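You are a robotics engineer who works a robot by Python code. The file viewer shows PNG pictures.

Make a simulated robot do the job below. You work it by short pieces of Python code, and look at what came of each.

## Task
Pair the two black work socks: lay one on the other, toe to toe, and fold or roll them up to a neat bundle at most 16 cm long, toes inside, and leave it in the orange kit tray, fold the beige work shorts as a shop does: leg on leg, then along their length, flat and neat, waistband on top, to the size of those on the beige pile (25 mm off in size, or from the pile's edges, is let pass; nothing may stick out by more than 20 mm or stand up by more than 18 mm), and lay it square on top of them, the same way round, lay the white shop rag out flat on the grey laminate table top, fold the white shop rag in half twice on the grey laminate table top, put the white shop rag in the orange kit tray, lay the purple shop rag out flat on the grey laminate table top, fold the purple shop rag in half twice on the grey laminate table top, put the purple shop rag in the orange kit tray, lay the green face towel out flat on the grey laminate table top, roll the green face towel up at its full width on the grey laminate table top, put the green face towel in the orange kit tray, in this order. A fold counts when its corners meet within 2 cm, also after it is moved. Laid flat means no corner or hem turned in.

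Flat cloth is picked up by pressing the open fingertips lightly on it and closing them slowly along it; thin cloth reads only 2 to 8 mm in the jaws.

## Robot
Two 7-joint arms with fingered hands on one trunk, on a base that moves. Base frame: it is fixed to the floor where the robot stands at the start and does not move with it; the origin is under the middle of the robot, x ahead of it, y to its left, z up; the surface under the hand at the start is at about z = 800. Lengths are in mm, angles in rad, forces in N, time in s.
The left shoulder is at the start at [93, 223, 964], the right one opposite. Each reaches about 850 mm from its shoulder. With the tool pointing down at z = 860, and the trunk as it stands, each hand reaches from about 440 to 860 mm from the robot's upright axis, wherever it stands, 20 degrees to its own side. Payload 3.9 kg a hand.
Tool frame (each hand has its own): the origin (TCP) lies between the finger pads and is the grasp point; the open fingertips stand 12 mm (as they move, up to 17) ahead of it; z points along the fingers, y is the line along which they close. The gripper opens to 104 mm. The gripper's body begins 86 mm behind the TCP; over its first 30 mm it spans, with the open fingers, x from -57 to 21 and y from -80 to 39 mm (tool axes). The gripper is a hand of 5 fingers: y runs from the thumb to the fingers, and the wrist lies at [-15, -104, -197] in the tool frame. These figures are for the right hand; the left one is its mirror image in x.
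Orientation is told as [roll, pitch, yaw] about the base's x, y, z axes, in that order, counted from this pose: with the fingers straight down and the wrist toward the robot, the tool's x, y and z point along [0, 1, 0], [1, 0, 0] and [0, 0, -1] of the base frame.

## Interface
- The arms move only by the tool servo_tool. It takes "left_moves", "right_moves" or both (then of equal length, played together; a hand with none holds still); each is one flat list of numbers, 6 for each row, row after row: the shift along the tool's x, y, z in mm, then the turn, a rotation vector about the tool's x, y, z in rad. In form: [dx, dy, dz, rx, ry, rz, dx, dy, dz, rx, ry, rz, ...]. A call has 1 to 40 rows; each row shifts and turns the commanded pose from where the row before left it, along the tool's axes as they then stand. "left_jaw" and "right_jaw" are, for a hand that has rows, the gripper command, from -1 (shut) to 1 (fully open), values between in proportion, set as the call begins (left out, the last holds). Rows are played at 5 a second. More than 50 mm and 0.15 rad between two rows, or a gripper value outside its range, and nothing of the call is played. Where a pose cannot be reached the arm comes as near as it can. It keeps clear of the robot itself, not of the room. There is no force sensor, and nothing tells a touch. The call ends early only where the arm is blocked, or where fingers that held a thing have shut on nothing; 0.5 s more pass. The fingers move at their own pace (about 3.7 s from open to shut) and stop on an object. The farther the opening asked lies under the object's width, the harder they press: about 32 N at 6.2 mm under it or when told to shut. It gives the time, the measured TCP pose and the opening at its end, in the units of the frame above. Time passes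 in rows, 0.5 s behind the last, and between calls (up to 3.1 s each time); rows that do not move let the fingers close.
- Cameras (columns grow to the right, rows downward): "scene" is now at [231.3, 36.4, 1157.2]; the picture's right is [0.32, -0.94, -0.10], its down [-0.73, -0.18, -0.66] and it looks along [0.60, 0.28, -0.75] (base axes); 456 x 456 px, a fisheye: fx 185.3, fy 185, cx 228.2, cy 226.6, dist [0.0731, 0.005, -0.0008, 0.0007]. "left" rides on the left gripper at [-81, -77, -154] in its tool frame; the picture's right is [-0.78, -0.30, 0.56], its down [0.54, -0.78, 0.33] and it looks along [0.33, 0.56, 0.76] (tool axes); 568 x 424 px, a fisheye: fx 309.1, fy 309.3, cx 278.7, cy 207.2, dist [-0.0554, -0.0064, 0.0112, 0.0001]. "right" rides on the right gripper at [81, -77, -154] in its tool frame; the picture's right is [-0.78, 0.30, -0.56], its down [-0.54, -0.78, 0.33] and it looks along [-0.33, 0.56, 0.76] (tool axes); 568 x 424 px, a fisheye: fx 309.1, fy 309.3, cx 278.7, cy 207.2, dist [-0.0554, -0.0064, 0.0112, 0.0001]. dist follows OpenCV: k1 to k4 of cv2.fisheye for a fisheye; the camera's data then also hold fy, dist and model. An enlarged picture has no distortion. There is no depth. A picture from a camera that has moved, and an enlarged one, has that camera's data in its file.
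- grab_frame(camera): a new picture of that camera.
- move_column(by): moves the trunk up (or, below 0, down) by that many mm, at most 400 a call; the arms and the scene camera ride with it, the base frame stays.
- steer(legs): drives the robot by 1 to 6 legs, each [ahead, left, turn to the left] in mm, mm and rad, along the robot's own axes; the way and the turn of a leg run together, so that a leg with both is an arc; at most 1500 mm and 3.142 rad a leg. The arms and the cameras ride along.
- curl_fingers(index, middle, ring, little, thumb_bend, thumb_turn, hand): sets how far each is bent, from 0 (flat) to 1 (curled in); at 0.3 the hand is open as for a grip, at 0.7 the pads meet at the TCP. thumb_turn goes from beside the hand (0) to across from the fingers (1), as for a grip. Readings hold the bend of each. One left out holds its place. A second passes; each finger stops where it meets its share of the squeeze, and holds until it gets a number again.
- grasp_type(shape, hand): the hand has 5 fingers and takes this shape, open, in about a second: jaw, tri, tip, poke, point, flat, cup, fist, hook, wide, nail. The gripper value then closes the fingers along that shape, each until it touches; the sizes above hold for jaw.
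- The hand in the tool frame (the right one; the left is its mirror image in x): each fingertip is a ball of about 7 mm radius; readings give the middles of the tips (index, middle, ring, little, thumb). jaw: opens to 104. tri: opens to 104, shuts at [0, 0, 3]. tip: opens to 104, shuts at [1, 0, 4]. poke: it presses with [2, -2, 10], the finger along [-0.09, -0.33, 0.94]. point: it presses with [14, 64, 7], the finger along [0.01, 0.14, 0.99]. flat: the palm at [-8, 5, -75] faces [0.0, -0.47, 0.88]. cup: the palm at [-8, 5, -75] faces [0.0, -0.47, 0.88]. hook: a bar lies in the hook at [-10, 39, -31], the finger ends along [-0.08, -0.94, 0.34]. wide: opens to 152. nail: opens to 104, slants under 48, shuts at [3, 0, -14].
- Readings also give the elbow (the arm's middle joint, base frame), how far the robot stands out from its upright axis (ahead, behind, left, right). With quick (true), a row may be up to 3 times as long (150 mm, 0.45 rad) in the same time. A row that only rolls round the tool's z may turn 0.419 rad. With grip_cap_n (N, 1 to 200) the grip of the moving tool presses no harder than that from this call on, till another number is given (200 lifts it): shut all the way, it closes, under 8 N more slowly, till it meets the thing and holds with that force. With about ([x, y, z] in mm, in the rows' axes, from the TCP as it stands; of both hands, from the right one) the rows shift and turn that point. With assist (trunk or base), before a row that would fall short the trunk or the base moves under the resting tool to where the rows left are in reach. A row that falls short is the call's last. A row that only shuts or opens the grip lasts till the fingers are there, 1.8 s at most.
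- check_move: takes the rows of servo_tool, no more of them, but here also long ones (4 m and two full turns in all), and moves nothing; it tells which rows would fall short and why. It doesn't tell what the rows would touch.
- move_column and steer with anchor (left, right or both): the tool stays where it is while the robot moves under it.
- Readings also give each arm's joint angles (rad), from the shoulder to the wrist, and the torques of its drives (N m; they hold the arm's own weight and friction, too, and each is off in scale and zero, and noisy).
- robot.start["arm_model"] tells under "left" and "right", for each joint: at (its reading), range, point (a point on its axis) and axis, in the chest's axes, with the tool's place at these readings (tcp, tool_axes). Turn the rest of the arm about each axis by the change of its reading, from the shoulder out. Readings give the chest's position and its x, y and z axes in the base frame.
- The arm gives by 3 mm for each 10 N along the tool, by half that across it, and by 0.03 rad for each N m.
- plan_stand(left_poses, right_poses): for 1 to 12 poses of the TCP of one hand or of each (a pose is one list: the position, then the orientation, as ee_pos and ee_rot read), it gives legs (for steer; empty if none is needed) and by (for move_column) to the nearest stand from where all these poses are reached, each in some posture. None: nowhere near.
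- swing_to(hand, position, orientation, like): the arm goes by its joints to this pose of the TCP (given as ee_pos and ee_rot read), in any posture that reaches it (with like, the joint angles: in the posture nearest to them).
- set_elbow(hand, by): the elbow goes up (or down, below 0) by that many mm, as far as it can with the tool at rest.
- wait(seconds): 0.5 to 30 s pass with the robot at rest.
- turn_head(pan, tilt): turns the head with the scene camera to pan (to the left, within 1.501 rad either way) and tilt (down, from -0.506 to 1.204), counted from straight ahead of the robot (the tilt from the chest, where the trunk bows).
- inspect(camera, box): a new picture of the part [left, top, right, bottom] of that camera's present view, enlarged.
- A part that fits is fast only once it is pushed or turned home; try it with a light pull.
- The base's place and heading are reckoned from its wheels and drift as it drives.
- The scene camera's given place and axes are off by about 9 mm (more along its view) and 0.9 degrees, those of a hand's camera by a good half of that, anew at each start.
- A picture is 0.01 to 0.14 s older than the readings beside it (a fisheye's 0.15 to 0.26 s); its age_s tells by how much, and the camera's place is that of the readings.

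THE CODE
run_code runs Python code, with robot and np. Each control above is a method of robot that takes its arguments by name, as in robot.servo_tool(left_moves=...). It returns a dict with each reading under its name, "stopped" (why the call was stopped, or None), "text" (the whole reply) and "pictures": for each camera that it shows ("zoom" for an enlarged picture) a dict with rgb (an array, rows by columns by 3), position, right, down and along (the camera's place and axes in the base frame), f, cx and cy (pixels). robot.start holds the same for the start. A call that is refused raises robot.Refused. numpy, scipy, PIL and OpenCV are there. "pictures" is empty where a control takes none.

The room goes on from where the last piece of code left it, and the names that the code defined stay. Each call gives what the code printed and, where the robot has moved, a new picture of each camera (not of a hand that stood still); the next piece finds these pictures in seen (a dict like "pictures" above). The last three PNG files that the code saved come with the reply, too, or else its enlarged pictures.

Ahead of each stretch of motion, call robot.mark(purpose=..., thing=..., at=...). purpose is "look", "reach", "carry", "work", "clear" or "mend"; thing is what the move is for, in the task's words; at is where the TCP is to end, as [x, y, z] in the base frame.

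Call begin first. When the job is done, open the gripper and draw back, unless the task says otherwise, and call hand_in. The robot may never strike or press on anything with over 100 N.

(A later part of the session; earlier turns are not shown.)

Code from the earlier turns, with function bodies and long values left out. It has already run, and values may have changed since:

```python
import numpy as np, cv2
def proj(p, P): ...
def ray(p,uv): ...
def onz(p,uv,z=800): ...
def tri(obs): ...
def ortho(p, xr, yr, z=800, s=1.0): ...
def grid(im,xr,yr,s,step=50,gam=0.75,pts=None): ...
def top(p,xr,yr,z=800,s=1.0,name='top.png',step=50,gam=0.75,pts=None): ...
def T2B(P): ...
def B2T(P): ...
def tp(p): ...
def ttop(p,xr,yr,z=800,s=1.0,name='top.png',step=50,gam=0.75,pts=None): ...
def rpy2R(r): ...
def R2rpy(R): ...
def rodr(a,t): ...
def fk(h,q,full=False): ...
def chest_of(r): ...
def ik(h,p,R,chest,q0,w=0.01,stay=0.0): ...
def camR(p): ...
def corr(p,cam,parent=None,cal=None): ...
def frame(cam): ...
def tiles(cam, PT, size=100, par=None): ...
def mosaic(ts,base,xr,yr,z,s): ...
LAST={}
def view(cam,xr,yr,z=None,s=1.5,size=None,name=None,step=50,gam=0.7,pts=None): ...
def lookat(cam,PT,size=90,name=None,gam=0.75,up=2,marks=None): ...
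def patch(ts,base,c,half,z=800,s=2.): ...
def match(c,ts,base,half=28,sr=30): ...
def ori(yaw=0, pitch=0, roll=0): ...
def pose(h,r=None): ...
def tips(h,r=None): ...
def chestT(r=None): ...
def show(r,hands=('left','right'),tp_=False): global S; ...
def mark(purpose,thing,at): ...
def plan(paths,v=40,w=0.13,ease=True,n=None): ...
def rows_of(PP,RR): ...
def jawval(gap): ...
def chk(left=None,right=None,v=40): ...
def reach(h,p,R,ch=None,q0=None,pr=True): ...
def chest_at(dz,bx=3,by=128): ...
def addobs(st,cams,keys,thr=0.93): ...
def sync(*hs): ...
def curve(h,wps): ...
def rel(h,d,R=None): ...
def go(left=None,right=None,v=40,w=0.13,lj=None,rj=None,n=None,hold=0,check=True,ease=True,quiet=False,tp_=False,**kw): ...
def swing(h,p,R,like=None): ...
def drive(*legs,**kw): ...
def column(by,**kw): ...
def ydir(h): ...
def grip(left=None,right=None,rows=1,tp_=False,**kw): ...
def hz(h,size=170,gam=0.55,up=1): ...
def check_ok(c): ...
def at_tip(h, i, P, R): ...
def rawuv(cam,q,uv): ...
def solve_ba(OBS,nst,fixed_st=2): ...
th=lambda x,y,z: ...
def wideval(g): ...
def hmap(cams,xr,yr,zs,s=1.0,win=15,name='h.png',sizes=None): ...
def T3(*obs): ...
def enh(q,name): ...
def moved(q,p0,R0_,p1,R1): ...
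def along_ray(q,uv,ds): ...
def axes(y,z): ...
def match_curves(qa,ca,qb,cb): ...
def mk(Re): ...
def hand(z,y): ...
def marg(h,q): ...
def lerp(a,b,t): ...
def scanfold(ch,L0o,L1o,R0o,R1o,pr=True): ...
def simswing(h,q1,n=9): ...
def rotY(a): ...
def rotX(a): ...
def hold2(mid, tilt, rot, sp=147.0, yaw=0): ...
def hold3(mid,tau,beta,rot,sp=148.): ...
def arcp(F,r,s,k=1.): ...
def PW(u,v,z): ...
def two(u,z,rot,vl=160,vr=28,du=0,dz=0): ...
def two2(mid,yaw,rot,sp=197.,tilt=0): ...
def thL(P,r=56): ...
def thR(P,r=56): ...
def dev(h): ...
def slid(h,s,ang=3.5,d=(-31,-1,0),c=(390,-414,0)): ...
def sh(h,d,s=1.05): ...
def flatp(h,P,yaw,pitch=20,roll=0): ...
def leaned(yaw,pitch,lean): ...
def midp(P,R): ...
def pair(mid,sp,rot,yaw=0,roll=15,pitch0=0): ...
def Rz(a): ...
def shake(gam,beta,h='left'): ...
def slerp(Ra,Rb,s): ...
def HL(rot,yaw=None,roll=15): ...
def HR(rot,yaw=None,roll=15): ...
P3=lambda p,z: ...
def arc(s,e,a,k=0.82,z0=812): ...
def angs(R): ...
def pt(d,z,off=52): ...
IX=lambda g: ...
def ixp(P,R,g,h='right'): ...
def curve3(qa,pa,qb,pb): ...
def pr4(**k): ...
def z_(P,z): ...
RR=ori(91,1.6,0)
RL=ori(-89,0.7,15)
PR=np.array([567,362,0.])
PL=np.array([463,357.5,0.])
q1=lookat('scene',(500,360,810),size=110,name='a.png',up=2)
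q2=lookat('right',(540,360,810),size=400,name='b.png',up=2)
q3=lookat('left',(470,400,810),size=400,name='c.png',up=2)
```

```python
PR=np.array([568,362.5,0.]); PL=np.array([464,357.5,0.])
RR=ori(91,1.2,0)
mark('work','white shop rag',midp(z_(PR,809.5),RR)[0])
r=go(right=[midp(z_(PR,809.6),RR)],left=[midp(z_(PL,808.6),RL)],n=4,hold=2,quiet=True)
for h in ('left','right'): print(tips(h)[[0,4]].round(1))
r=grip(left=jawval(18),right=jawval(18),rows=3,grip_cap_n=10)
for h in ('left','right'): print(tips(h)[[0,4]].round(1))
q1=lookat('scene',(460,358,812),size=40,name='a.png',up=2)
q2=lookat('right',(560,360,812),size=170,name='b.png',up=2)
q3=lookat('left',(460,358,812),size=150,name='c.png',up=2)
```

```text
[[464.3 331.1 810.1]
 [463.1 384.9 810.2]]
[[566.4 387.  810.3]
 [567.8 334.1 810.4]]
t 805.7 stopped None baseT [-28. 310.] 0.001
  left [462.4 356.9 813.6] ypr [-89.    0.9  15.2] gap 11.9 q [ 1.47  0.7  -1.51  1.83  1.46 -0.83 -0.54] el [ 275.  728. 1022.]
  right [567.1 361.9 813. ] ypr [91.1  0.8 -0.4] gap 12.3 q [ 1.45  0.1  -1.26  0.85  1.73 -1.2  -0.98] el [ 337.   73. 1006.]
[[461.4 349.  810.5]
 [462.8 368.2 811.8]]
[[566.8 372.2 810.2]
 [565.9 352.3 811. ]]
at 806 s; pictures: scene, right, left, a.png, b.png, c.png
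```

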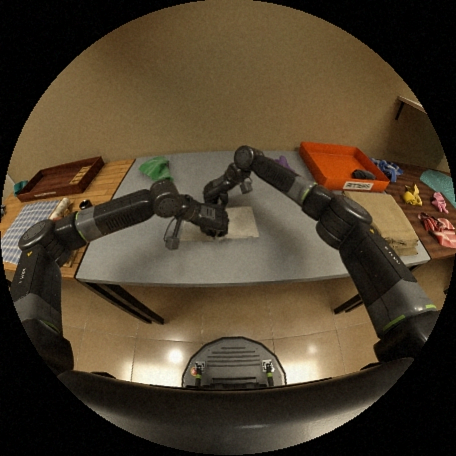

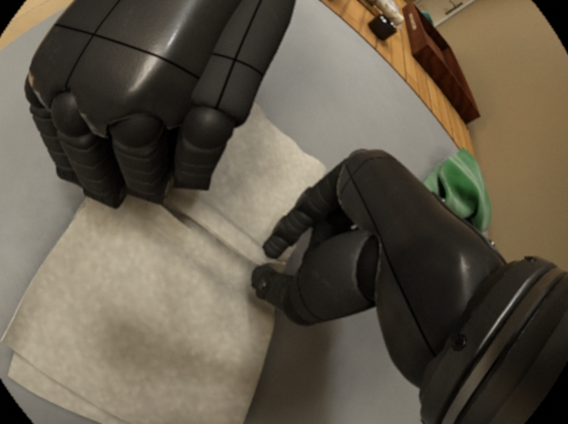

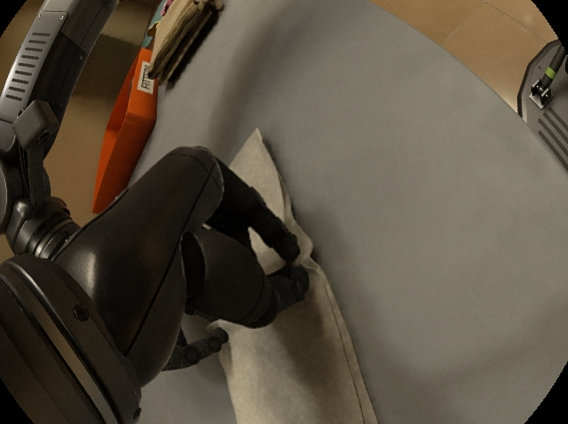

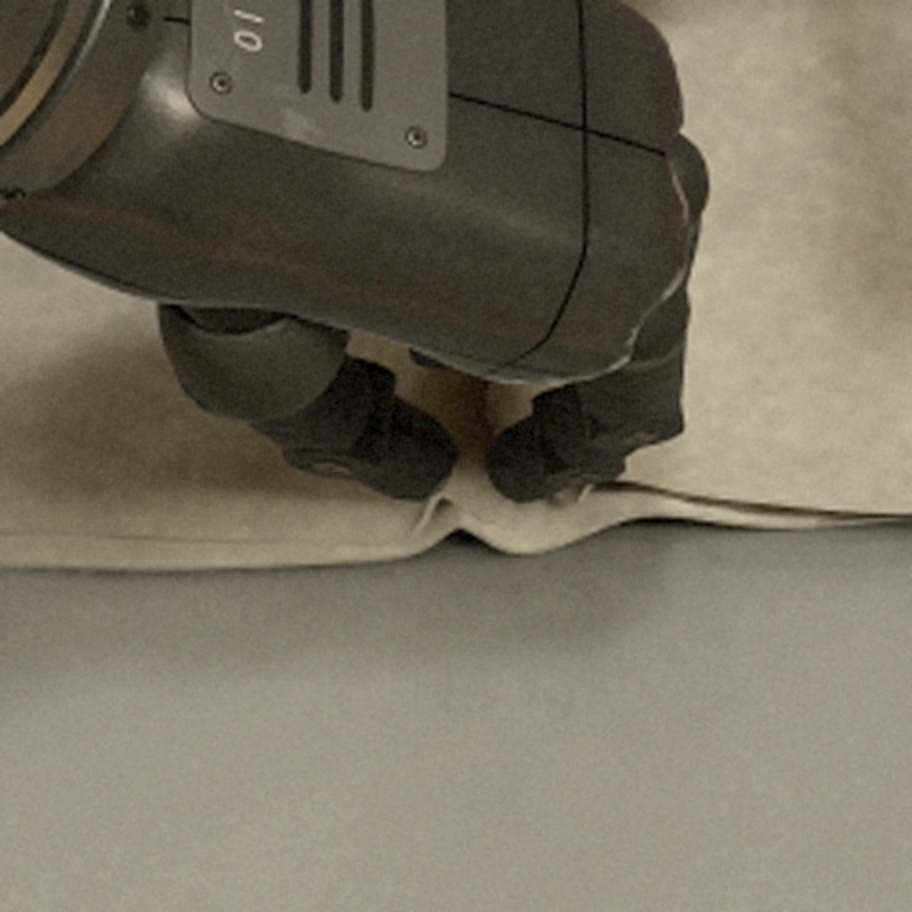

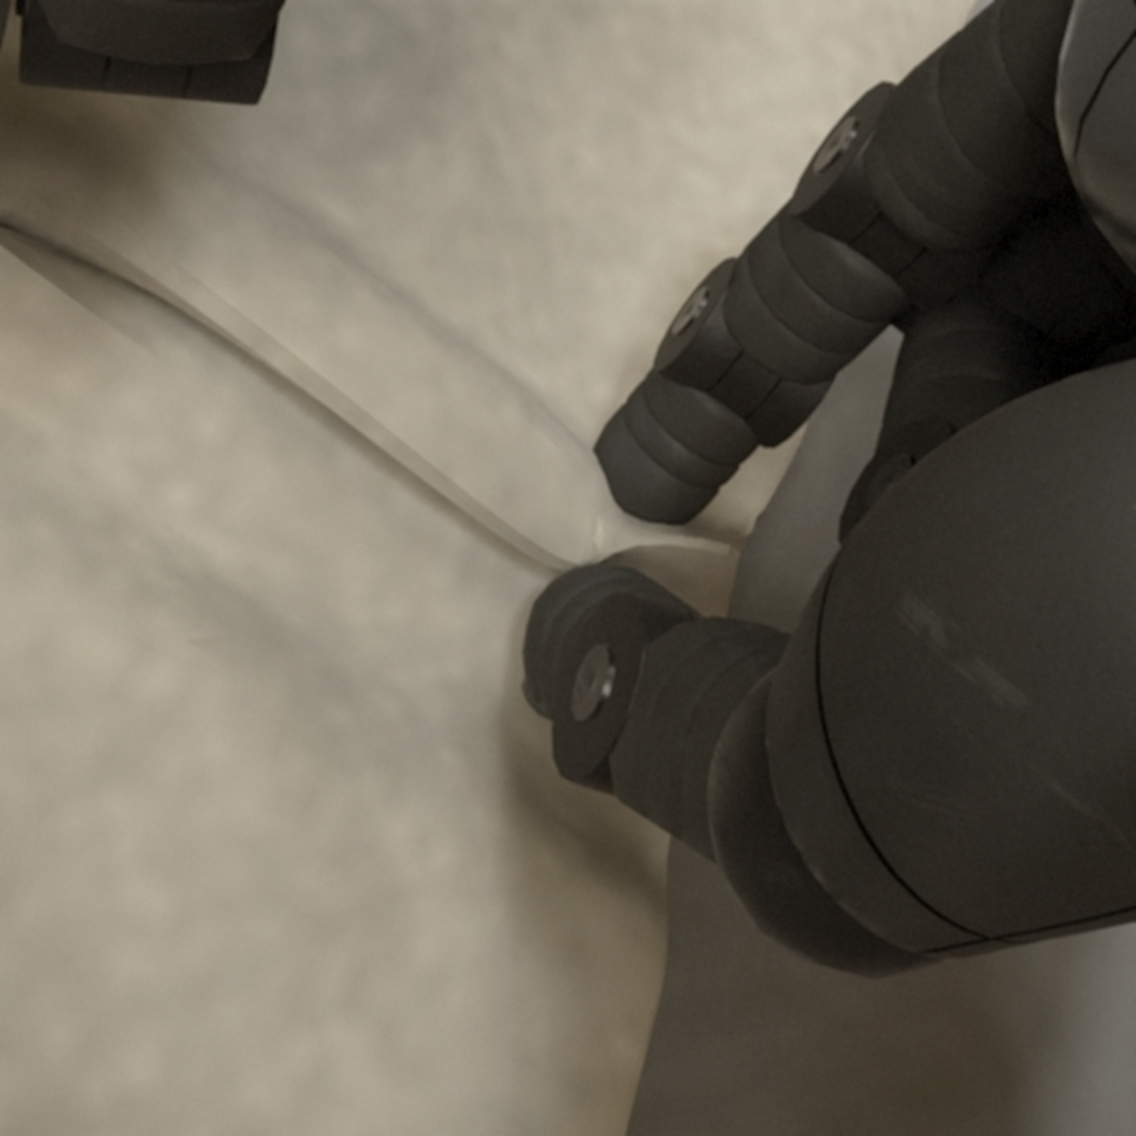

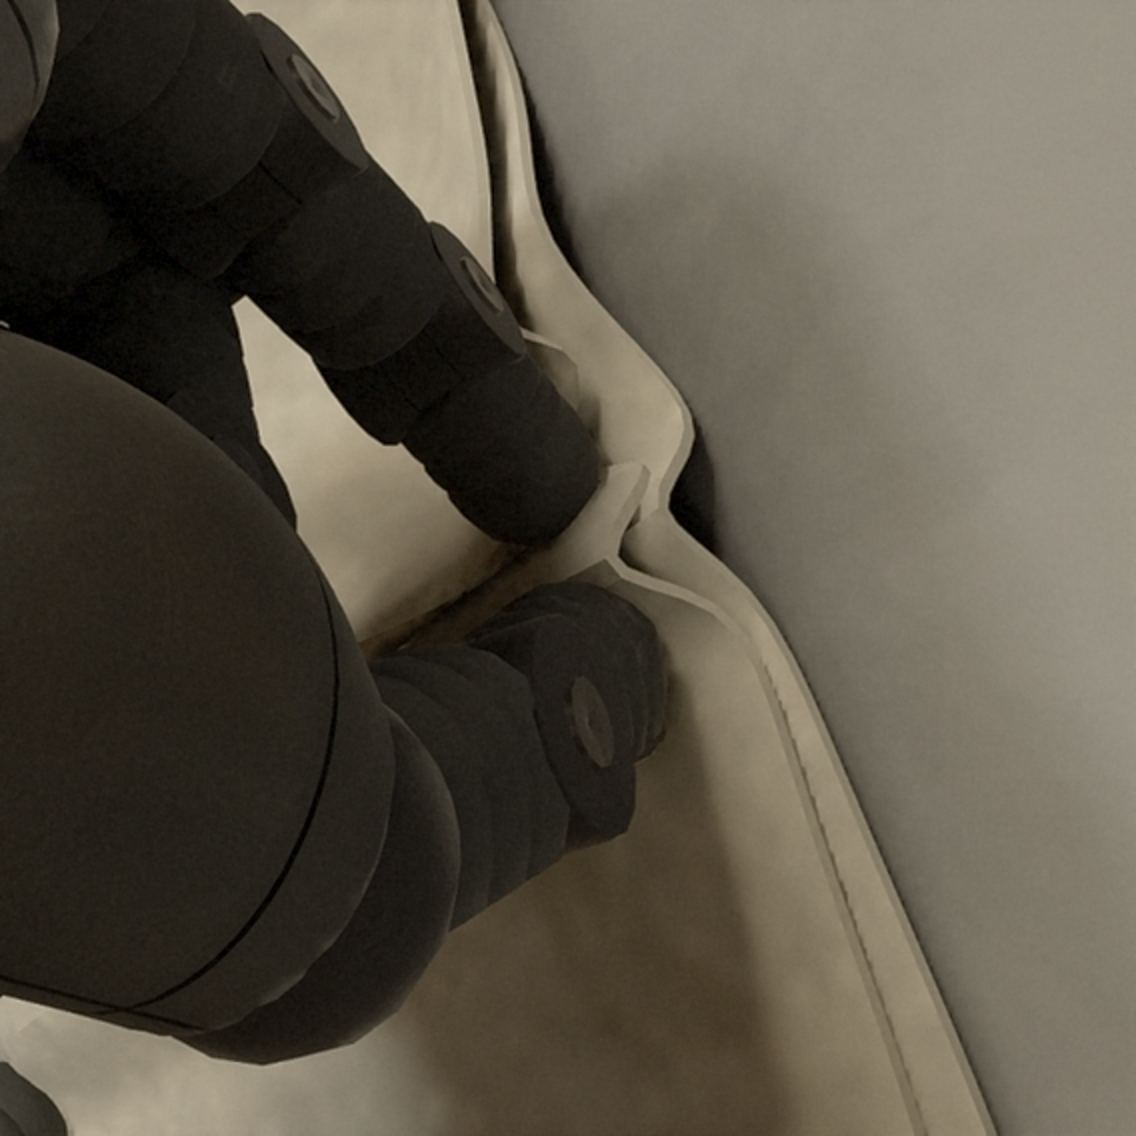

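```python
mark('mend','white shop rag',midp(z_(PR,810),RR)[0])
r=go(right=[midp(z_(PR,810.2),RR)],left=[midp(z_(PL,809.4),RL)],n=2,lj=jawval(56),rj=jawval(56),hold=7)
for h in ('left','right'): print(tips(h)[[0,4]].round(1))
q1=lookat('scene',(500,360,810),size=110,name='a.png',up=2)
q2=lookat('right',(540,360,810),size=400,name='b.png',up=2)
q3=lookat('left',(470,400,810),size=400,name='c.png',up=2)
```

```text
t 808.8 stopped None baseT [-28. 310.] 0.001
  left [462.4 357.2 813.6] ypr [-89.    0.9  15.2] gap 32.6 q [ 1.47  0.7  -1.51  1.83  1.46 -0.83 -0.54] el [ 275.  728. 1022.]
  right [567.3 361.8 813.5] ypr [91.1  0.7 -0.4] gap 32.2 q [ 1.45  0.1  -1.26  0.85  1.72 -1.2  -0.98] el [ 337.   73. 1006.]
[[464.2 334.2 811.4]
 [462.9 376.9 811.9]]
[[566.9 383.9 810. ]
 [566.1 340.2 809.8]]
at 809 s; pictures: scene, right, left, a.png, b.png, c.png
```

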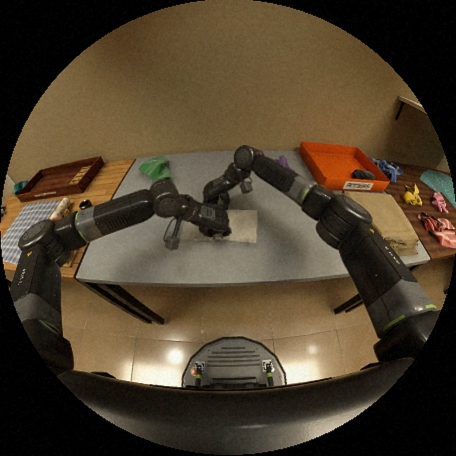

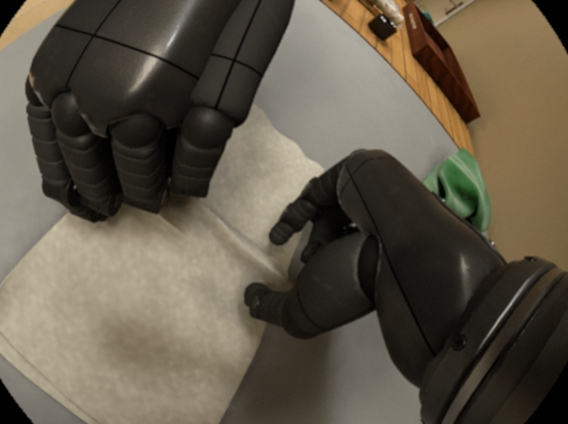

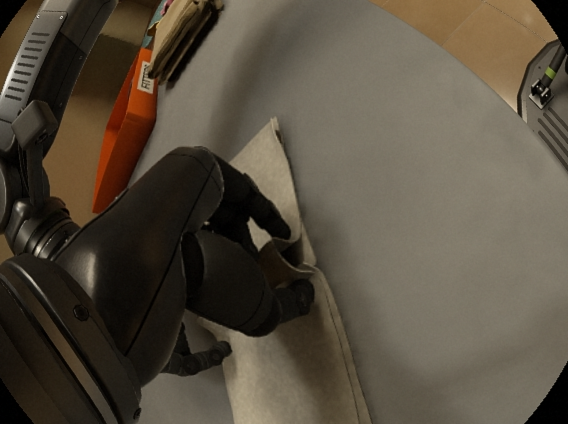

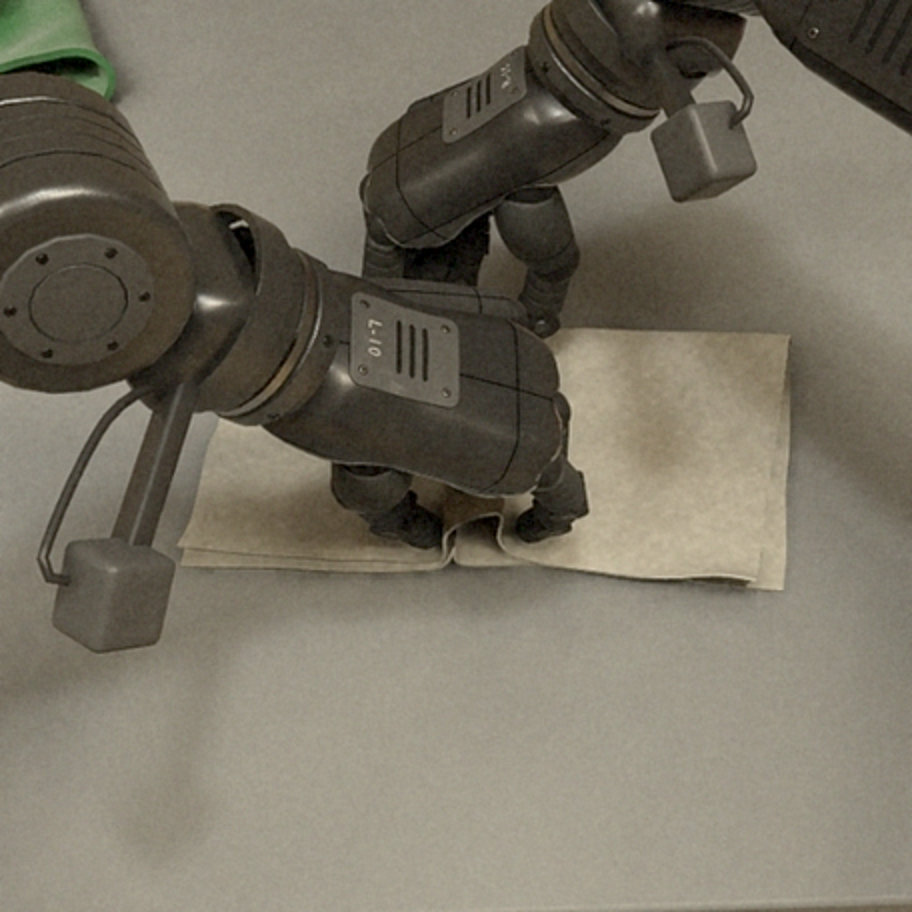

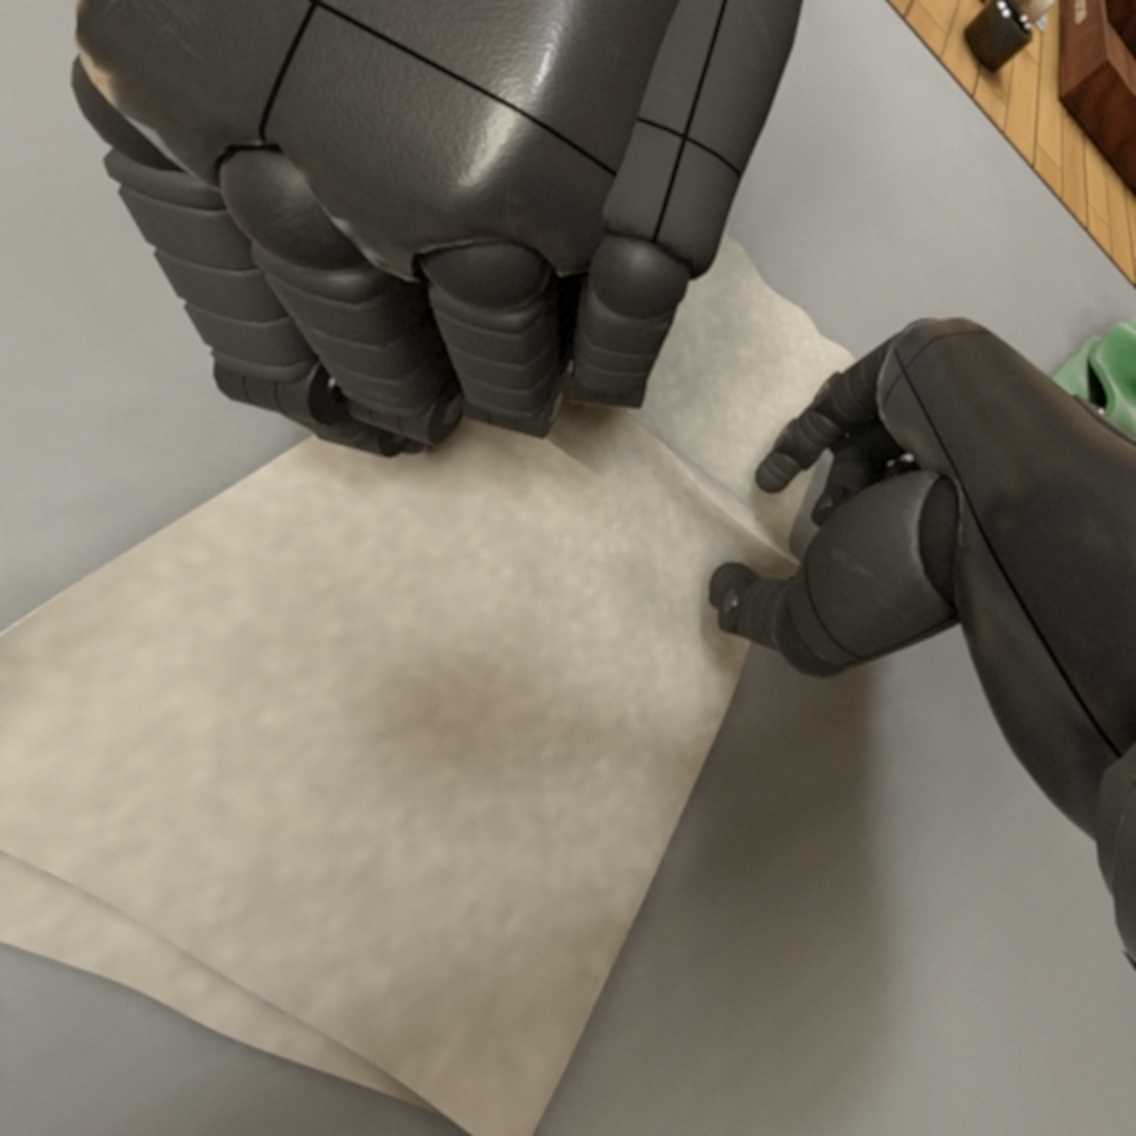

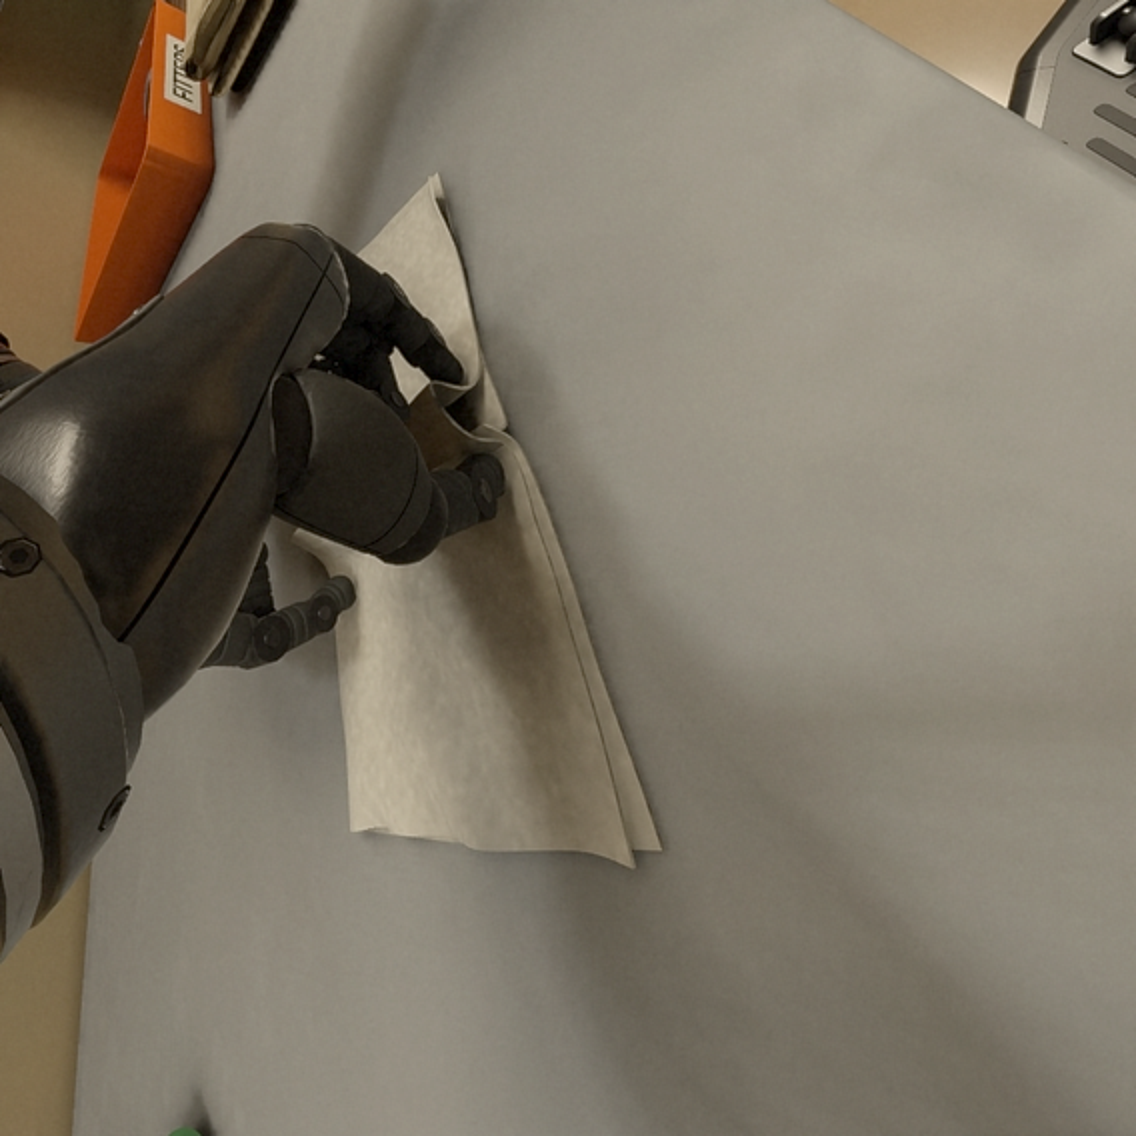

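```python
print('K',onz(q1,(789,336),806))
print('B',onz(q1,(783,589),802),'C',onz(q1,(756,582),808),T3((q1,(756,582)),(q3,(432,177))))
print('A',onz(q3,(662,850),802),onz(q1,(181,565),802),'D',onz(q3,(634,867),806),onz(q1,(177,546),806))
print('F',onz(q3,(351,830),807))
print('ridge far',T3((q2,(795,562)),(q3,(294,532))))
q1=lookat('scene',(455,358,812),size=28,name='a.png',up=2)
q2=lookat('right',(570,360,812),size=150,name='b.png',up=2)
q3=lookat('left',(455,358,815),size=130,name='c.png',up=2)
```

```text
K [573.03 218.   806.  ]
[433.7 247.1 811.4] [0.1 0.1]
B [436.75 235.29 802.  ] C [436.16 246.56 808.  ] [433.7  247.1  811.37]
A [455.12 478.16 802.  ] [453.83 476.68 802.  ] D [461.94 479.62 806.  ] [460.45 478.48 806.  ]
F [589.98 465.34 807.  ]
[579.3 352.8 821.9] [0.4 0.4]
ridge far [579.34 352.8  821.89]
at 809 s; pictures: a.png, b.png, c.png
```

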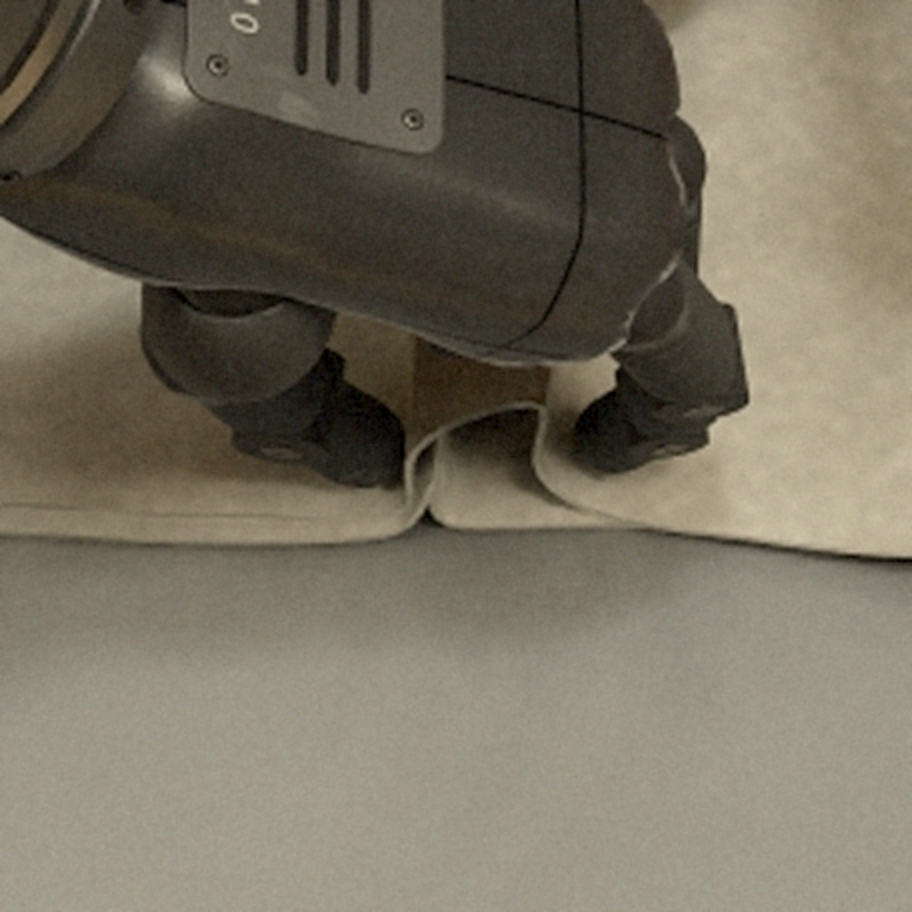

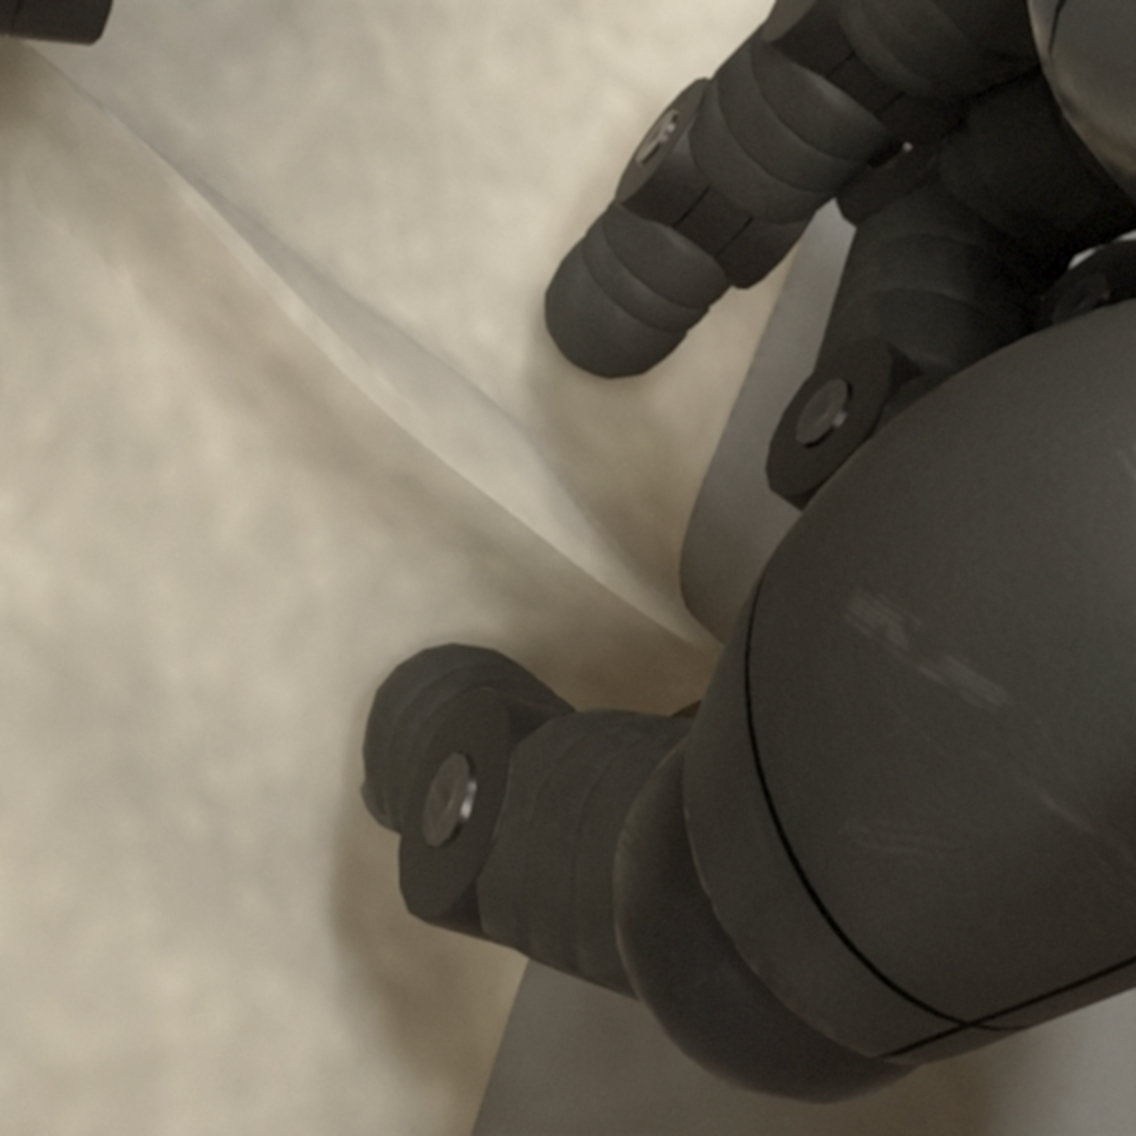

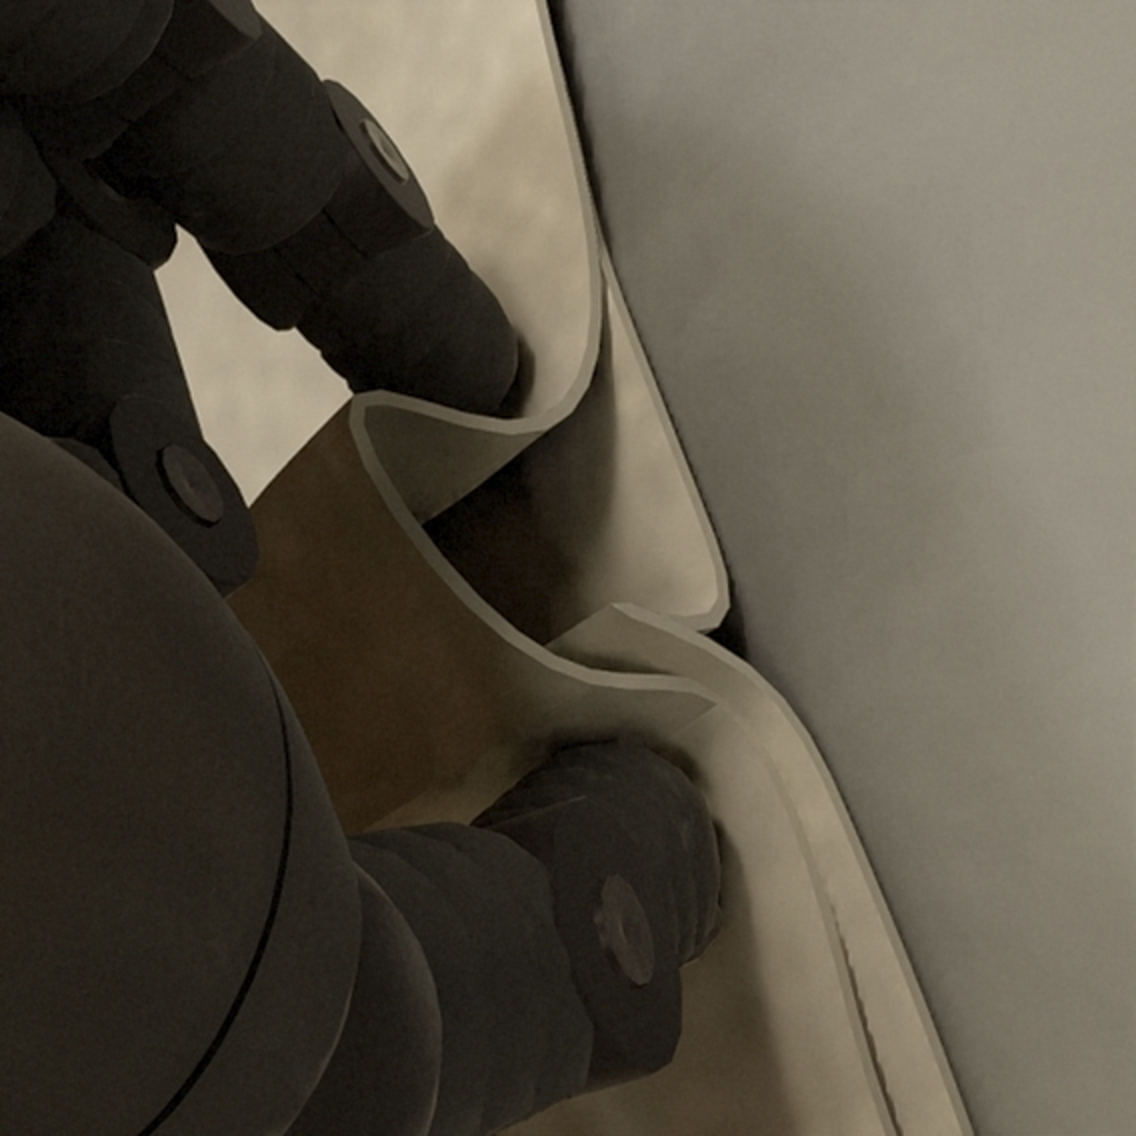

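```python
RLa=ori(-5,0.5,-10); RRa=ori(-6,0.5,10)
print(RLa[:,2].round(2),RRa[:,2].round(2),HL(0,0)[:,2].round(2))
```

```text
[-0.01 -0.17 -0.98] [ 0.03  0.17 -0.98] [ 0.   -0.26 -0.97]
at 809 s; pictures: none, as the robot has not moved
```

```python
RLa=ori(-5,0.5,-15); RRa=ori(-6,0.5,15)
PLa=np.array([518,436,0.]); PRa=np.array([505,272,0.])
mark('mend','white shop rag',midp(z_(PRa,822),RRa)[0])
r=go(right=[midp([567,361,832],RR),midp([560,335,858],ori(72,1,3)),midp([530,285,850],ori(30,1,10)),midp(z_(PRa,832),RRa),midp(z_(PRa,821),RRa)],
     left=[midp([463,357,832],RL),midp([465,385,858],ori(-74,1,8)),midp([490,430,850],ori(-38,1,-6)),midp(z_(PLa,832),RLa),midp(z_(PLa,821),RLa)],v=30,lj=jawval(90),rj=jawval(90),hold=3,grip_cap_n=30)
for h in ('left','right'): print(tips(h)[[0,4]].round(1))
q1=lookat('scene',(500,360,810),size=110,name='a.png',up=2)
```

```text
t 813.4 stopped None baseT [-28. 310.] 0.001
  left [517.7 436.2 824.9] ypr [ -5.    0.7 -15.2] gap 94.2 q [ 1.43  0.83 -1.44  1.88  0.91 -1.01  1.18] el [ 245.  762. 1019.]
  right [504.9 270.3 823.8] ypr [-5.8  0.9 14.7] gap 88.8 q [ 1.38  0.56 -1.4   1.9   0.68 -1.33  1.55] el [293. -70. 992.]
[[569.2 430.6 821. ]
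 [464.5 440.1 822.2]]
[[556.9 266.2 820.6]
 [452.4 276.7 819.9]]
at 813 s; pictures: scene, right, left, a.png
```

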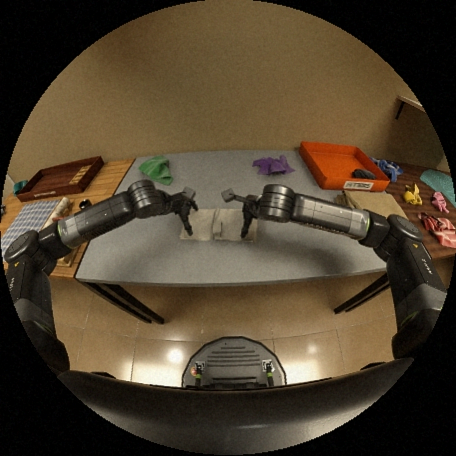

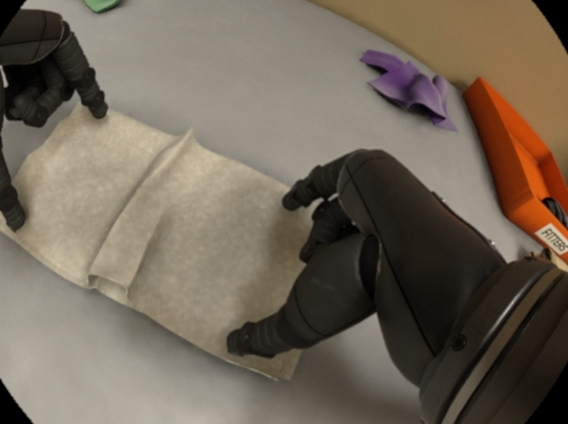

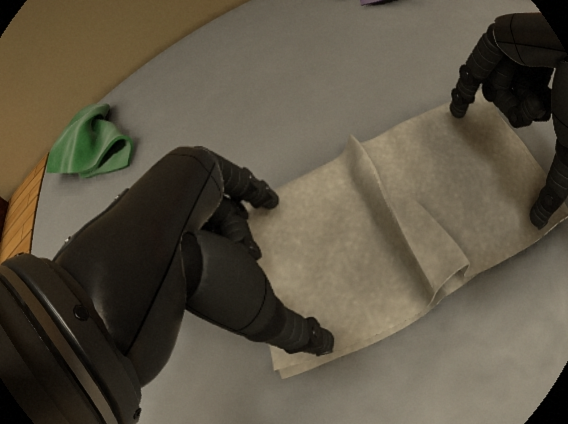

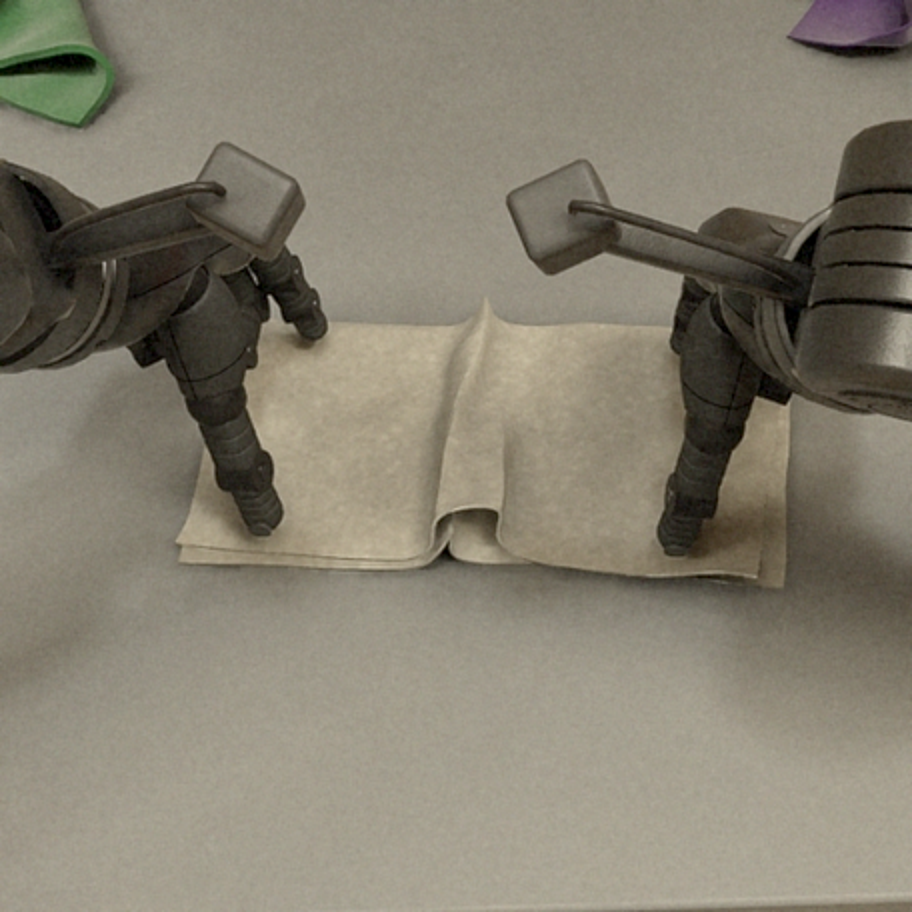

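```python
RLa=ori(-5,1.15,-15); RRa=ori(-6,0.1,15)
RLb=ori(-0.5,1.15,-15); RRb=ori(1.5,0.1,15)
mark('mend','white shop rag',midp([511,251,810.5],RRb)[0])
r=go(right=[midp(z_(PRa,810.3),RRa)],left=[midp(z_(PLa,809.0),RLa)],n=3,hold=1,quiet=True)
for h in ('left','right'): print(tips(h)[[0,4]].round(1))
r=go(right=[midp([511,251,810.3],RRb)],left=[midp([513,457,809.0],RLb)],n=6,hold=2,quiet=True)
for h in ('left','right'): print(tips(h)[[0,4]].round(1))
q1=lookat('scene',(500,360,810),size=110,name='a.png',up=2)
q2=lookat('right',(500,350,810),size=300,name='b.png',up=2)
q3=lookat('left',(500,350,810),size=300,name='c.png',up=2)
```

```text
left stands off its aim by [-0.8 -0.5  2.7]
[[541.9 431.5 810.1]
 [490.7 436.  810.4]]
[[556.4 266.4 809.8]
 [451.9 276.9 810.1]]
t 815.7 stopped stopped in row 2 (left hand): the held thing left the tool; the commanded pose is now the measured one baseT [-28. 310.] 0.001
  left [516.7 438.5 812.2] ypr [ -4.5   1.3 -15.2] gap 98.8 q [ 1.42  0.84 -1.47  1.89  0.86 -0.98  1.22] el [ 243.  763. 1016.]
  right [505.5 268.  813.4] ypr [-5.3  0.1 14.6] gap 89.0 q [ 1.36  0.56 -1.41  1.88  0.68 -1.31  1.53] el [291. -72. 988.]
time: 815.7
left_ee_pos: [335.6, 588.8, 812.2]
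left_ee_rot: [-0.265, -0.023, 0.271]
left_finger_gap: 98.8
left_shape: tip
left_bend: [0.34, 0.93, 0.95, 0.97, 0.27, 0.97]
left_fingertips: [[0.8, 51.5, 3.9], [8.3, -4.0, -47.3], [24.9, -6.6, -56.0], [37.4, -8.4, -61.7], [-0.8, -69.1, -2.2]]
left_joint  ... -3.84]
trunk travel left (down, up): [-201.0, 190.0]
robot x, y, heading: [-132.6, 282.0, 0.35]
stands out: [610.0, 410.0, 520.0, 450.0]
chest position: [-124.2, 285.2, 1084.4]
chest axes: [[0.931, 0.3404, -0.1317], [-0.3434, 0.9392, -0.0006], [0.1235, 0.0458, 0.9913]]
head pan, tilt: [0.0, 0.75]
stopped in row 2 (left hand): the held thing left the tool; the commanded pose is now the measured one
Traceback (most recent call last):
  File "code288", line 6, in <module>
    r=go(right=[midp([511,251,810.3],RRb)],left=[midp([513,457,809.0],RLb)],n=6,hold=2,quiet=True)
RuntimeError: stopped
at 816 s; pictures: scene, right, left
```

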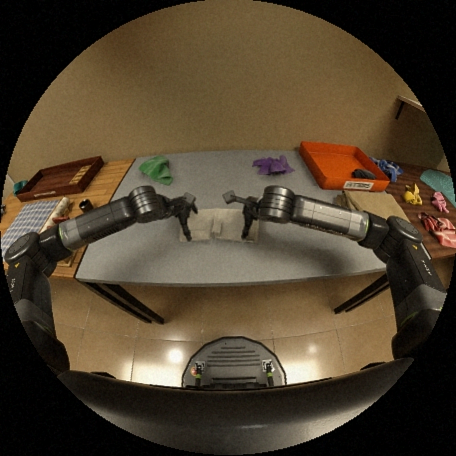

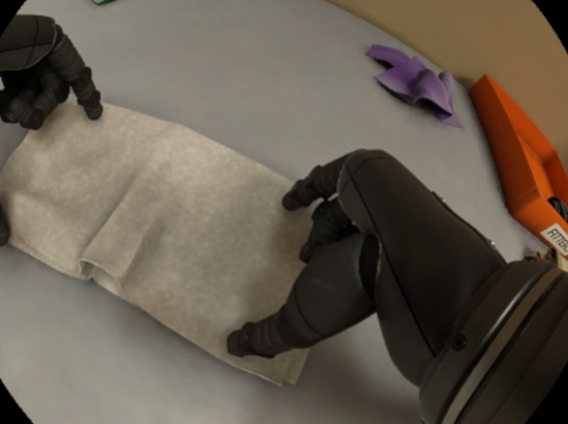

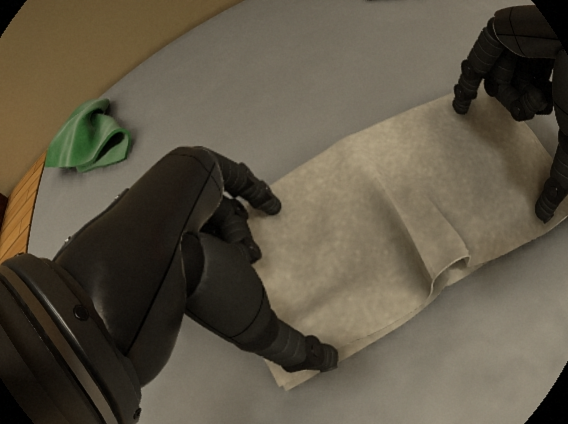

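```python
sync()
for h in ('left','right'): print(tips(h)[[0,4]].round(1))
q1=lookat('scene',(500,360,810),size=110,name='a.png',up=2)
q2=lookat('right',(500,350,810),size=400,name='b.png',up=2)
v=view('scene',(420,640),(180,520),z=804,s=3,name='c.png',step=20)
print({k:LAST[k] for k in LAST if 'bend' in k or 'gap' in k})
```

```text
[[568.1 434.2 809.4]
 [447.8 443.7 812.9]]
[[557.5 264.3 809.5]
 [453.  274.  810.3]]
{}
at 816 s; pictures: a.png, b.png, c.png
```

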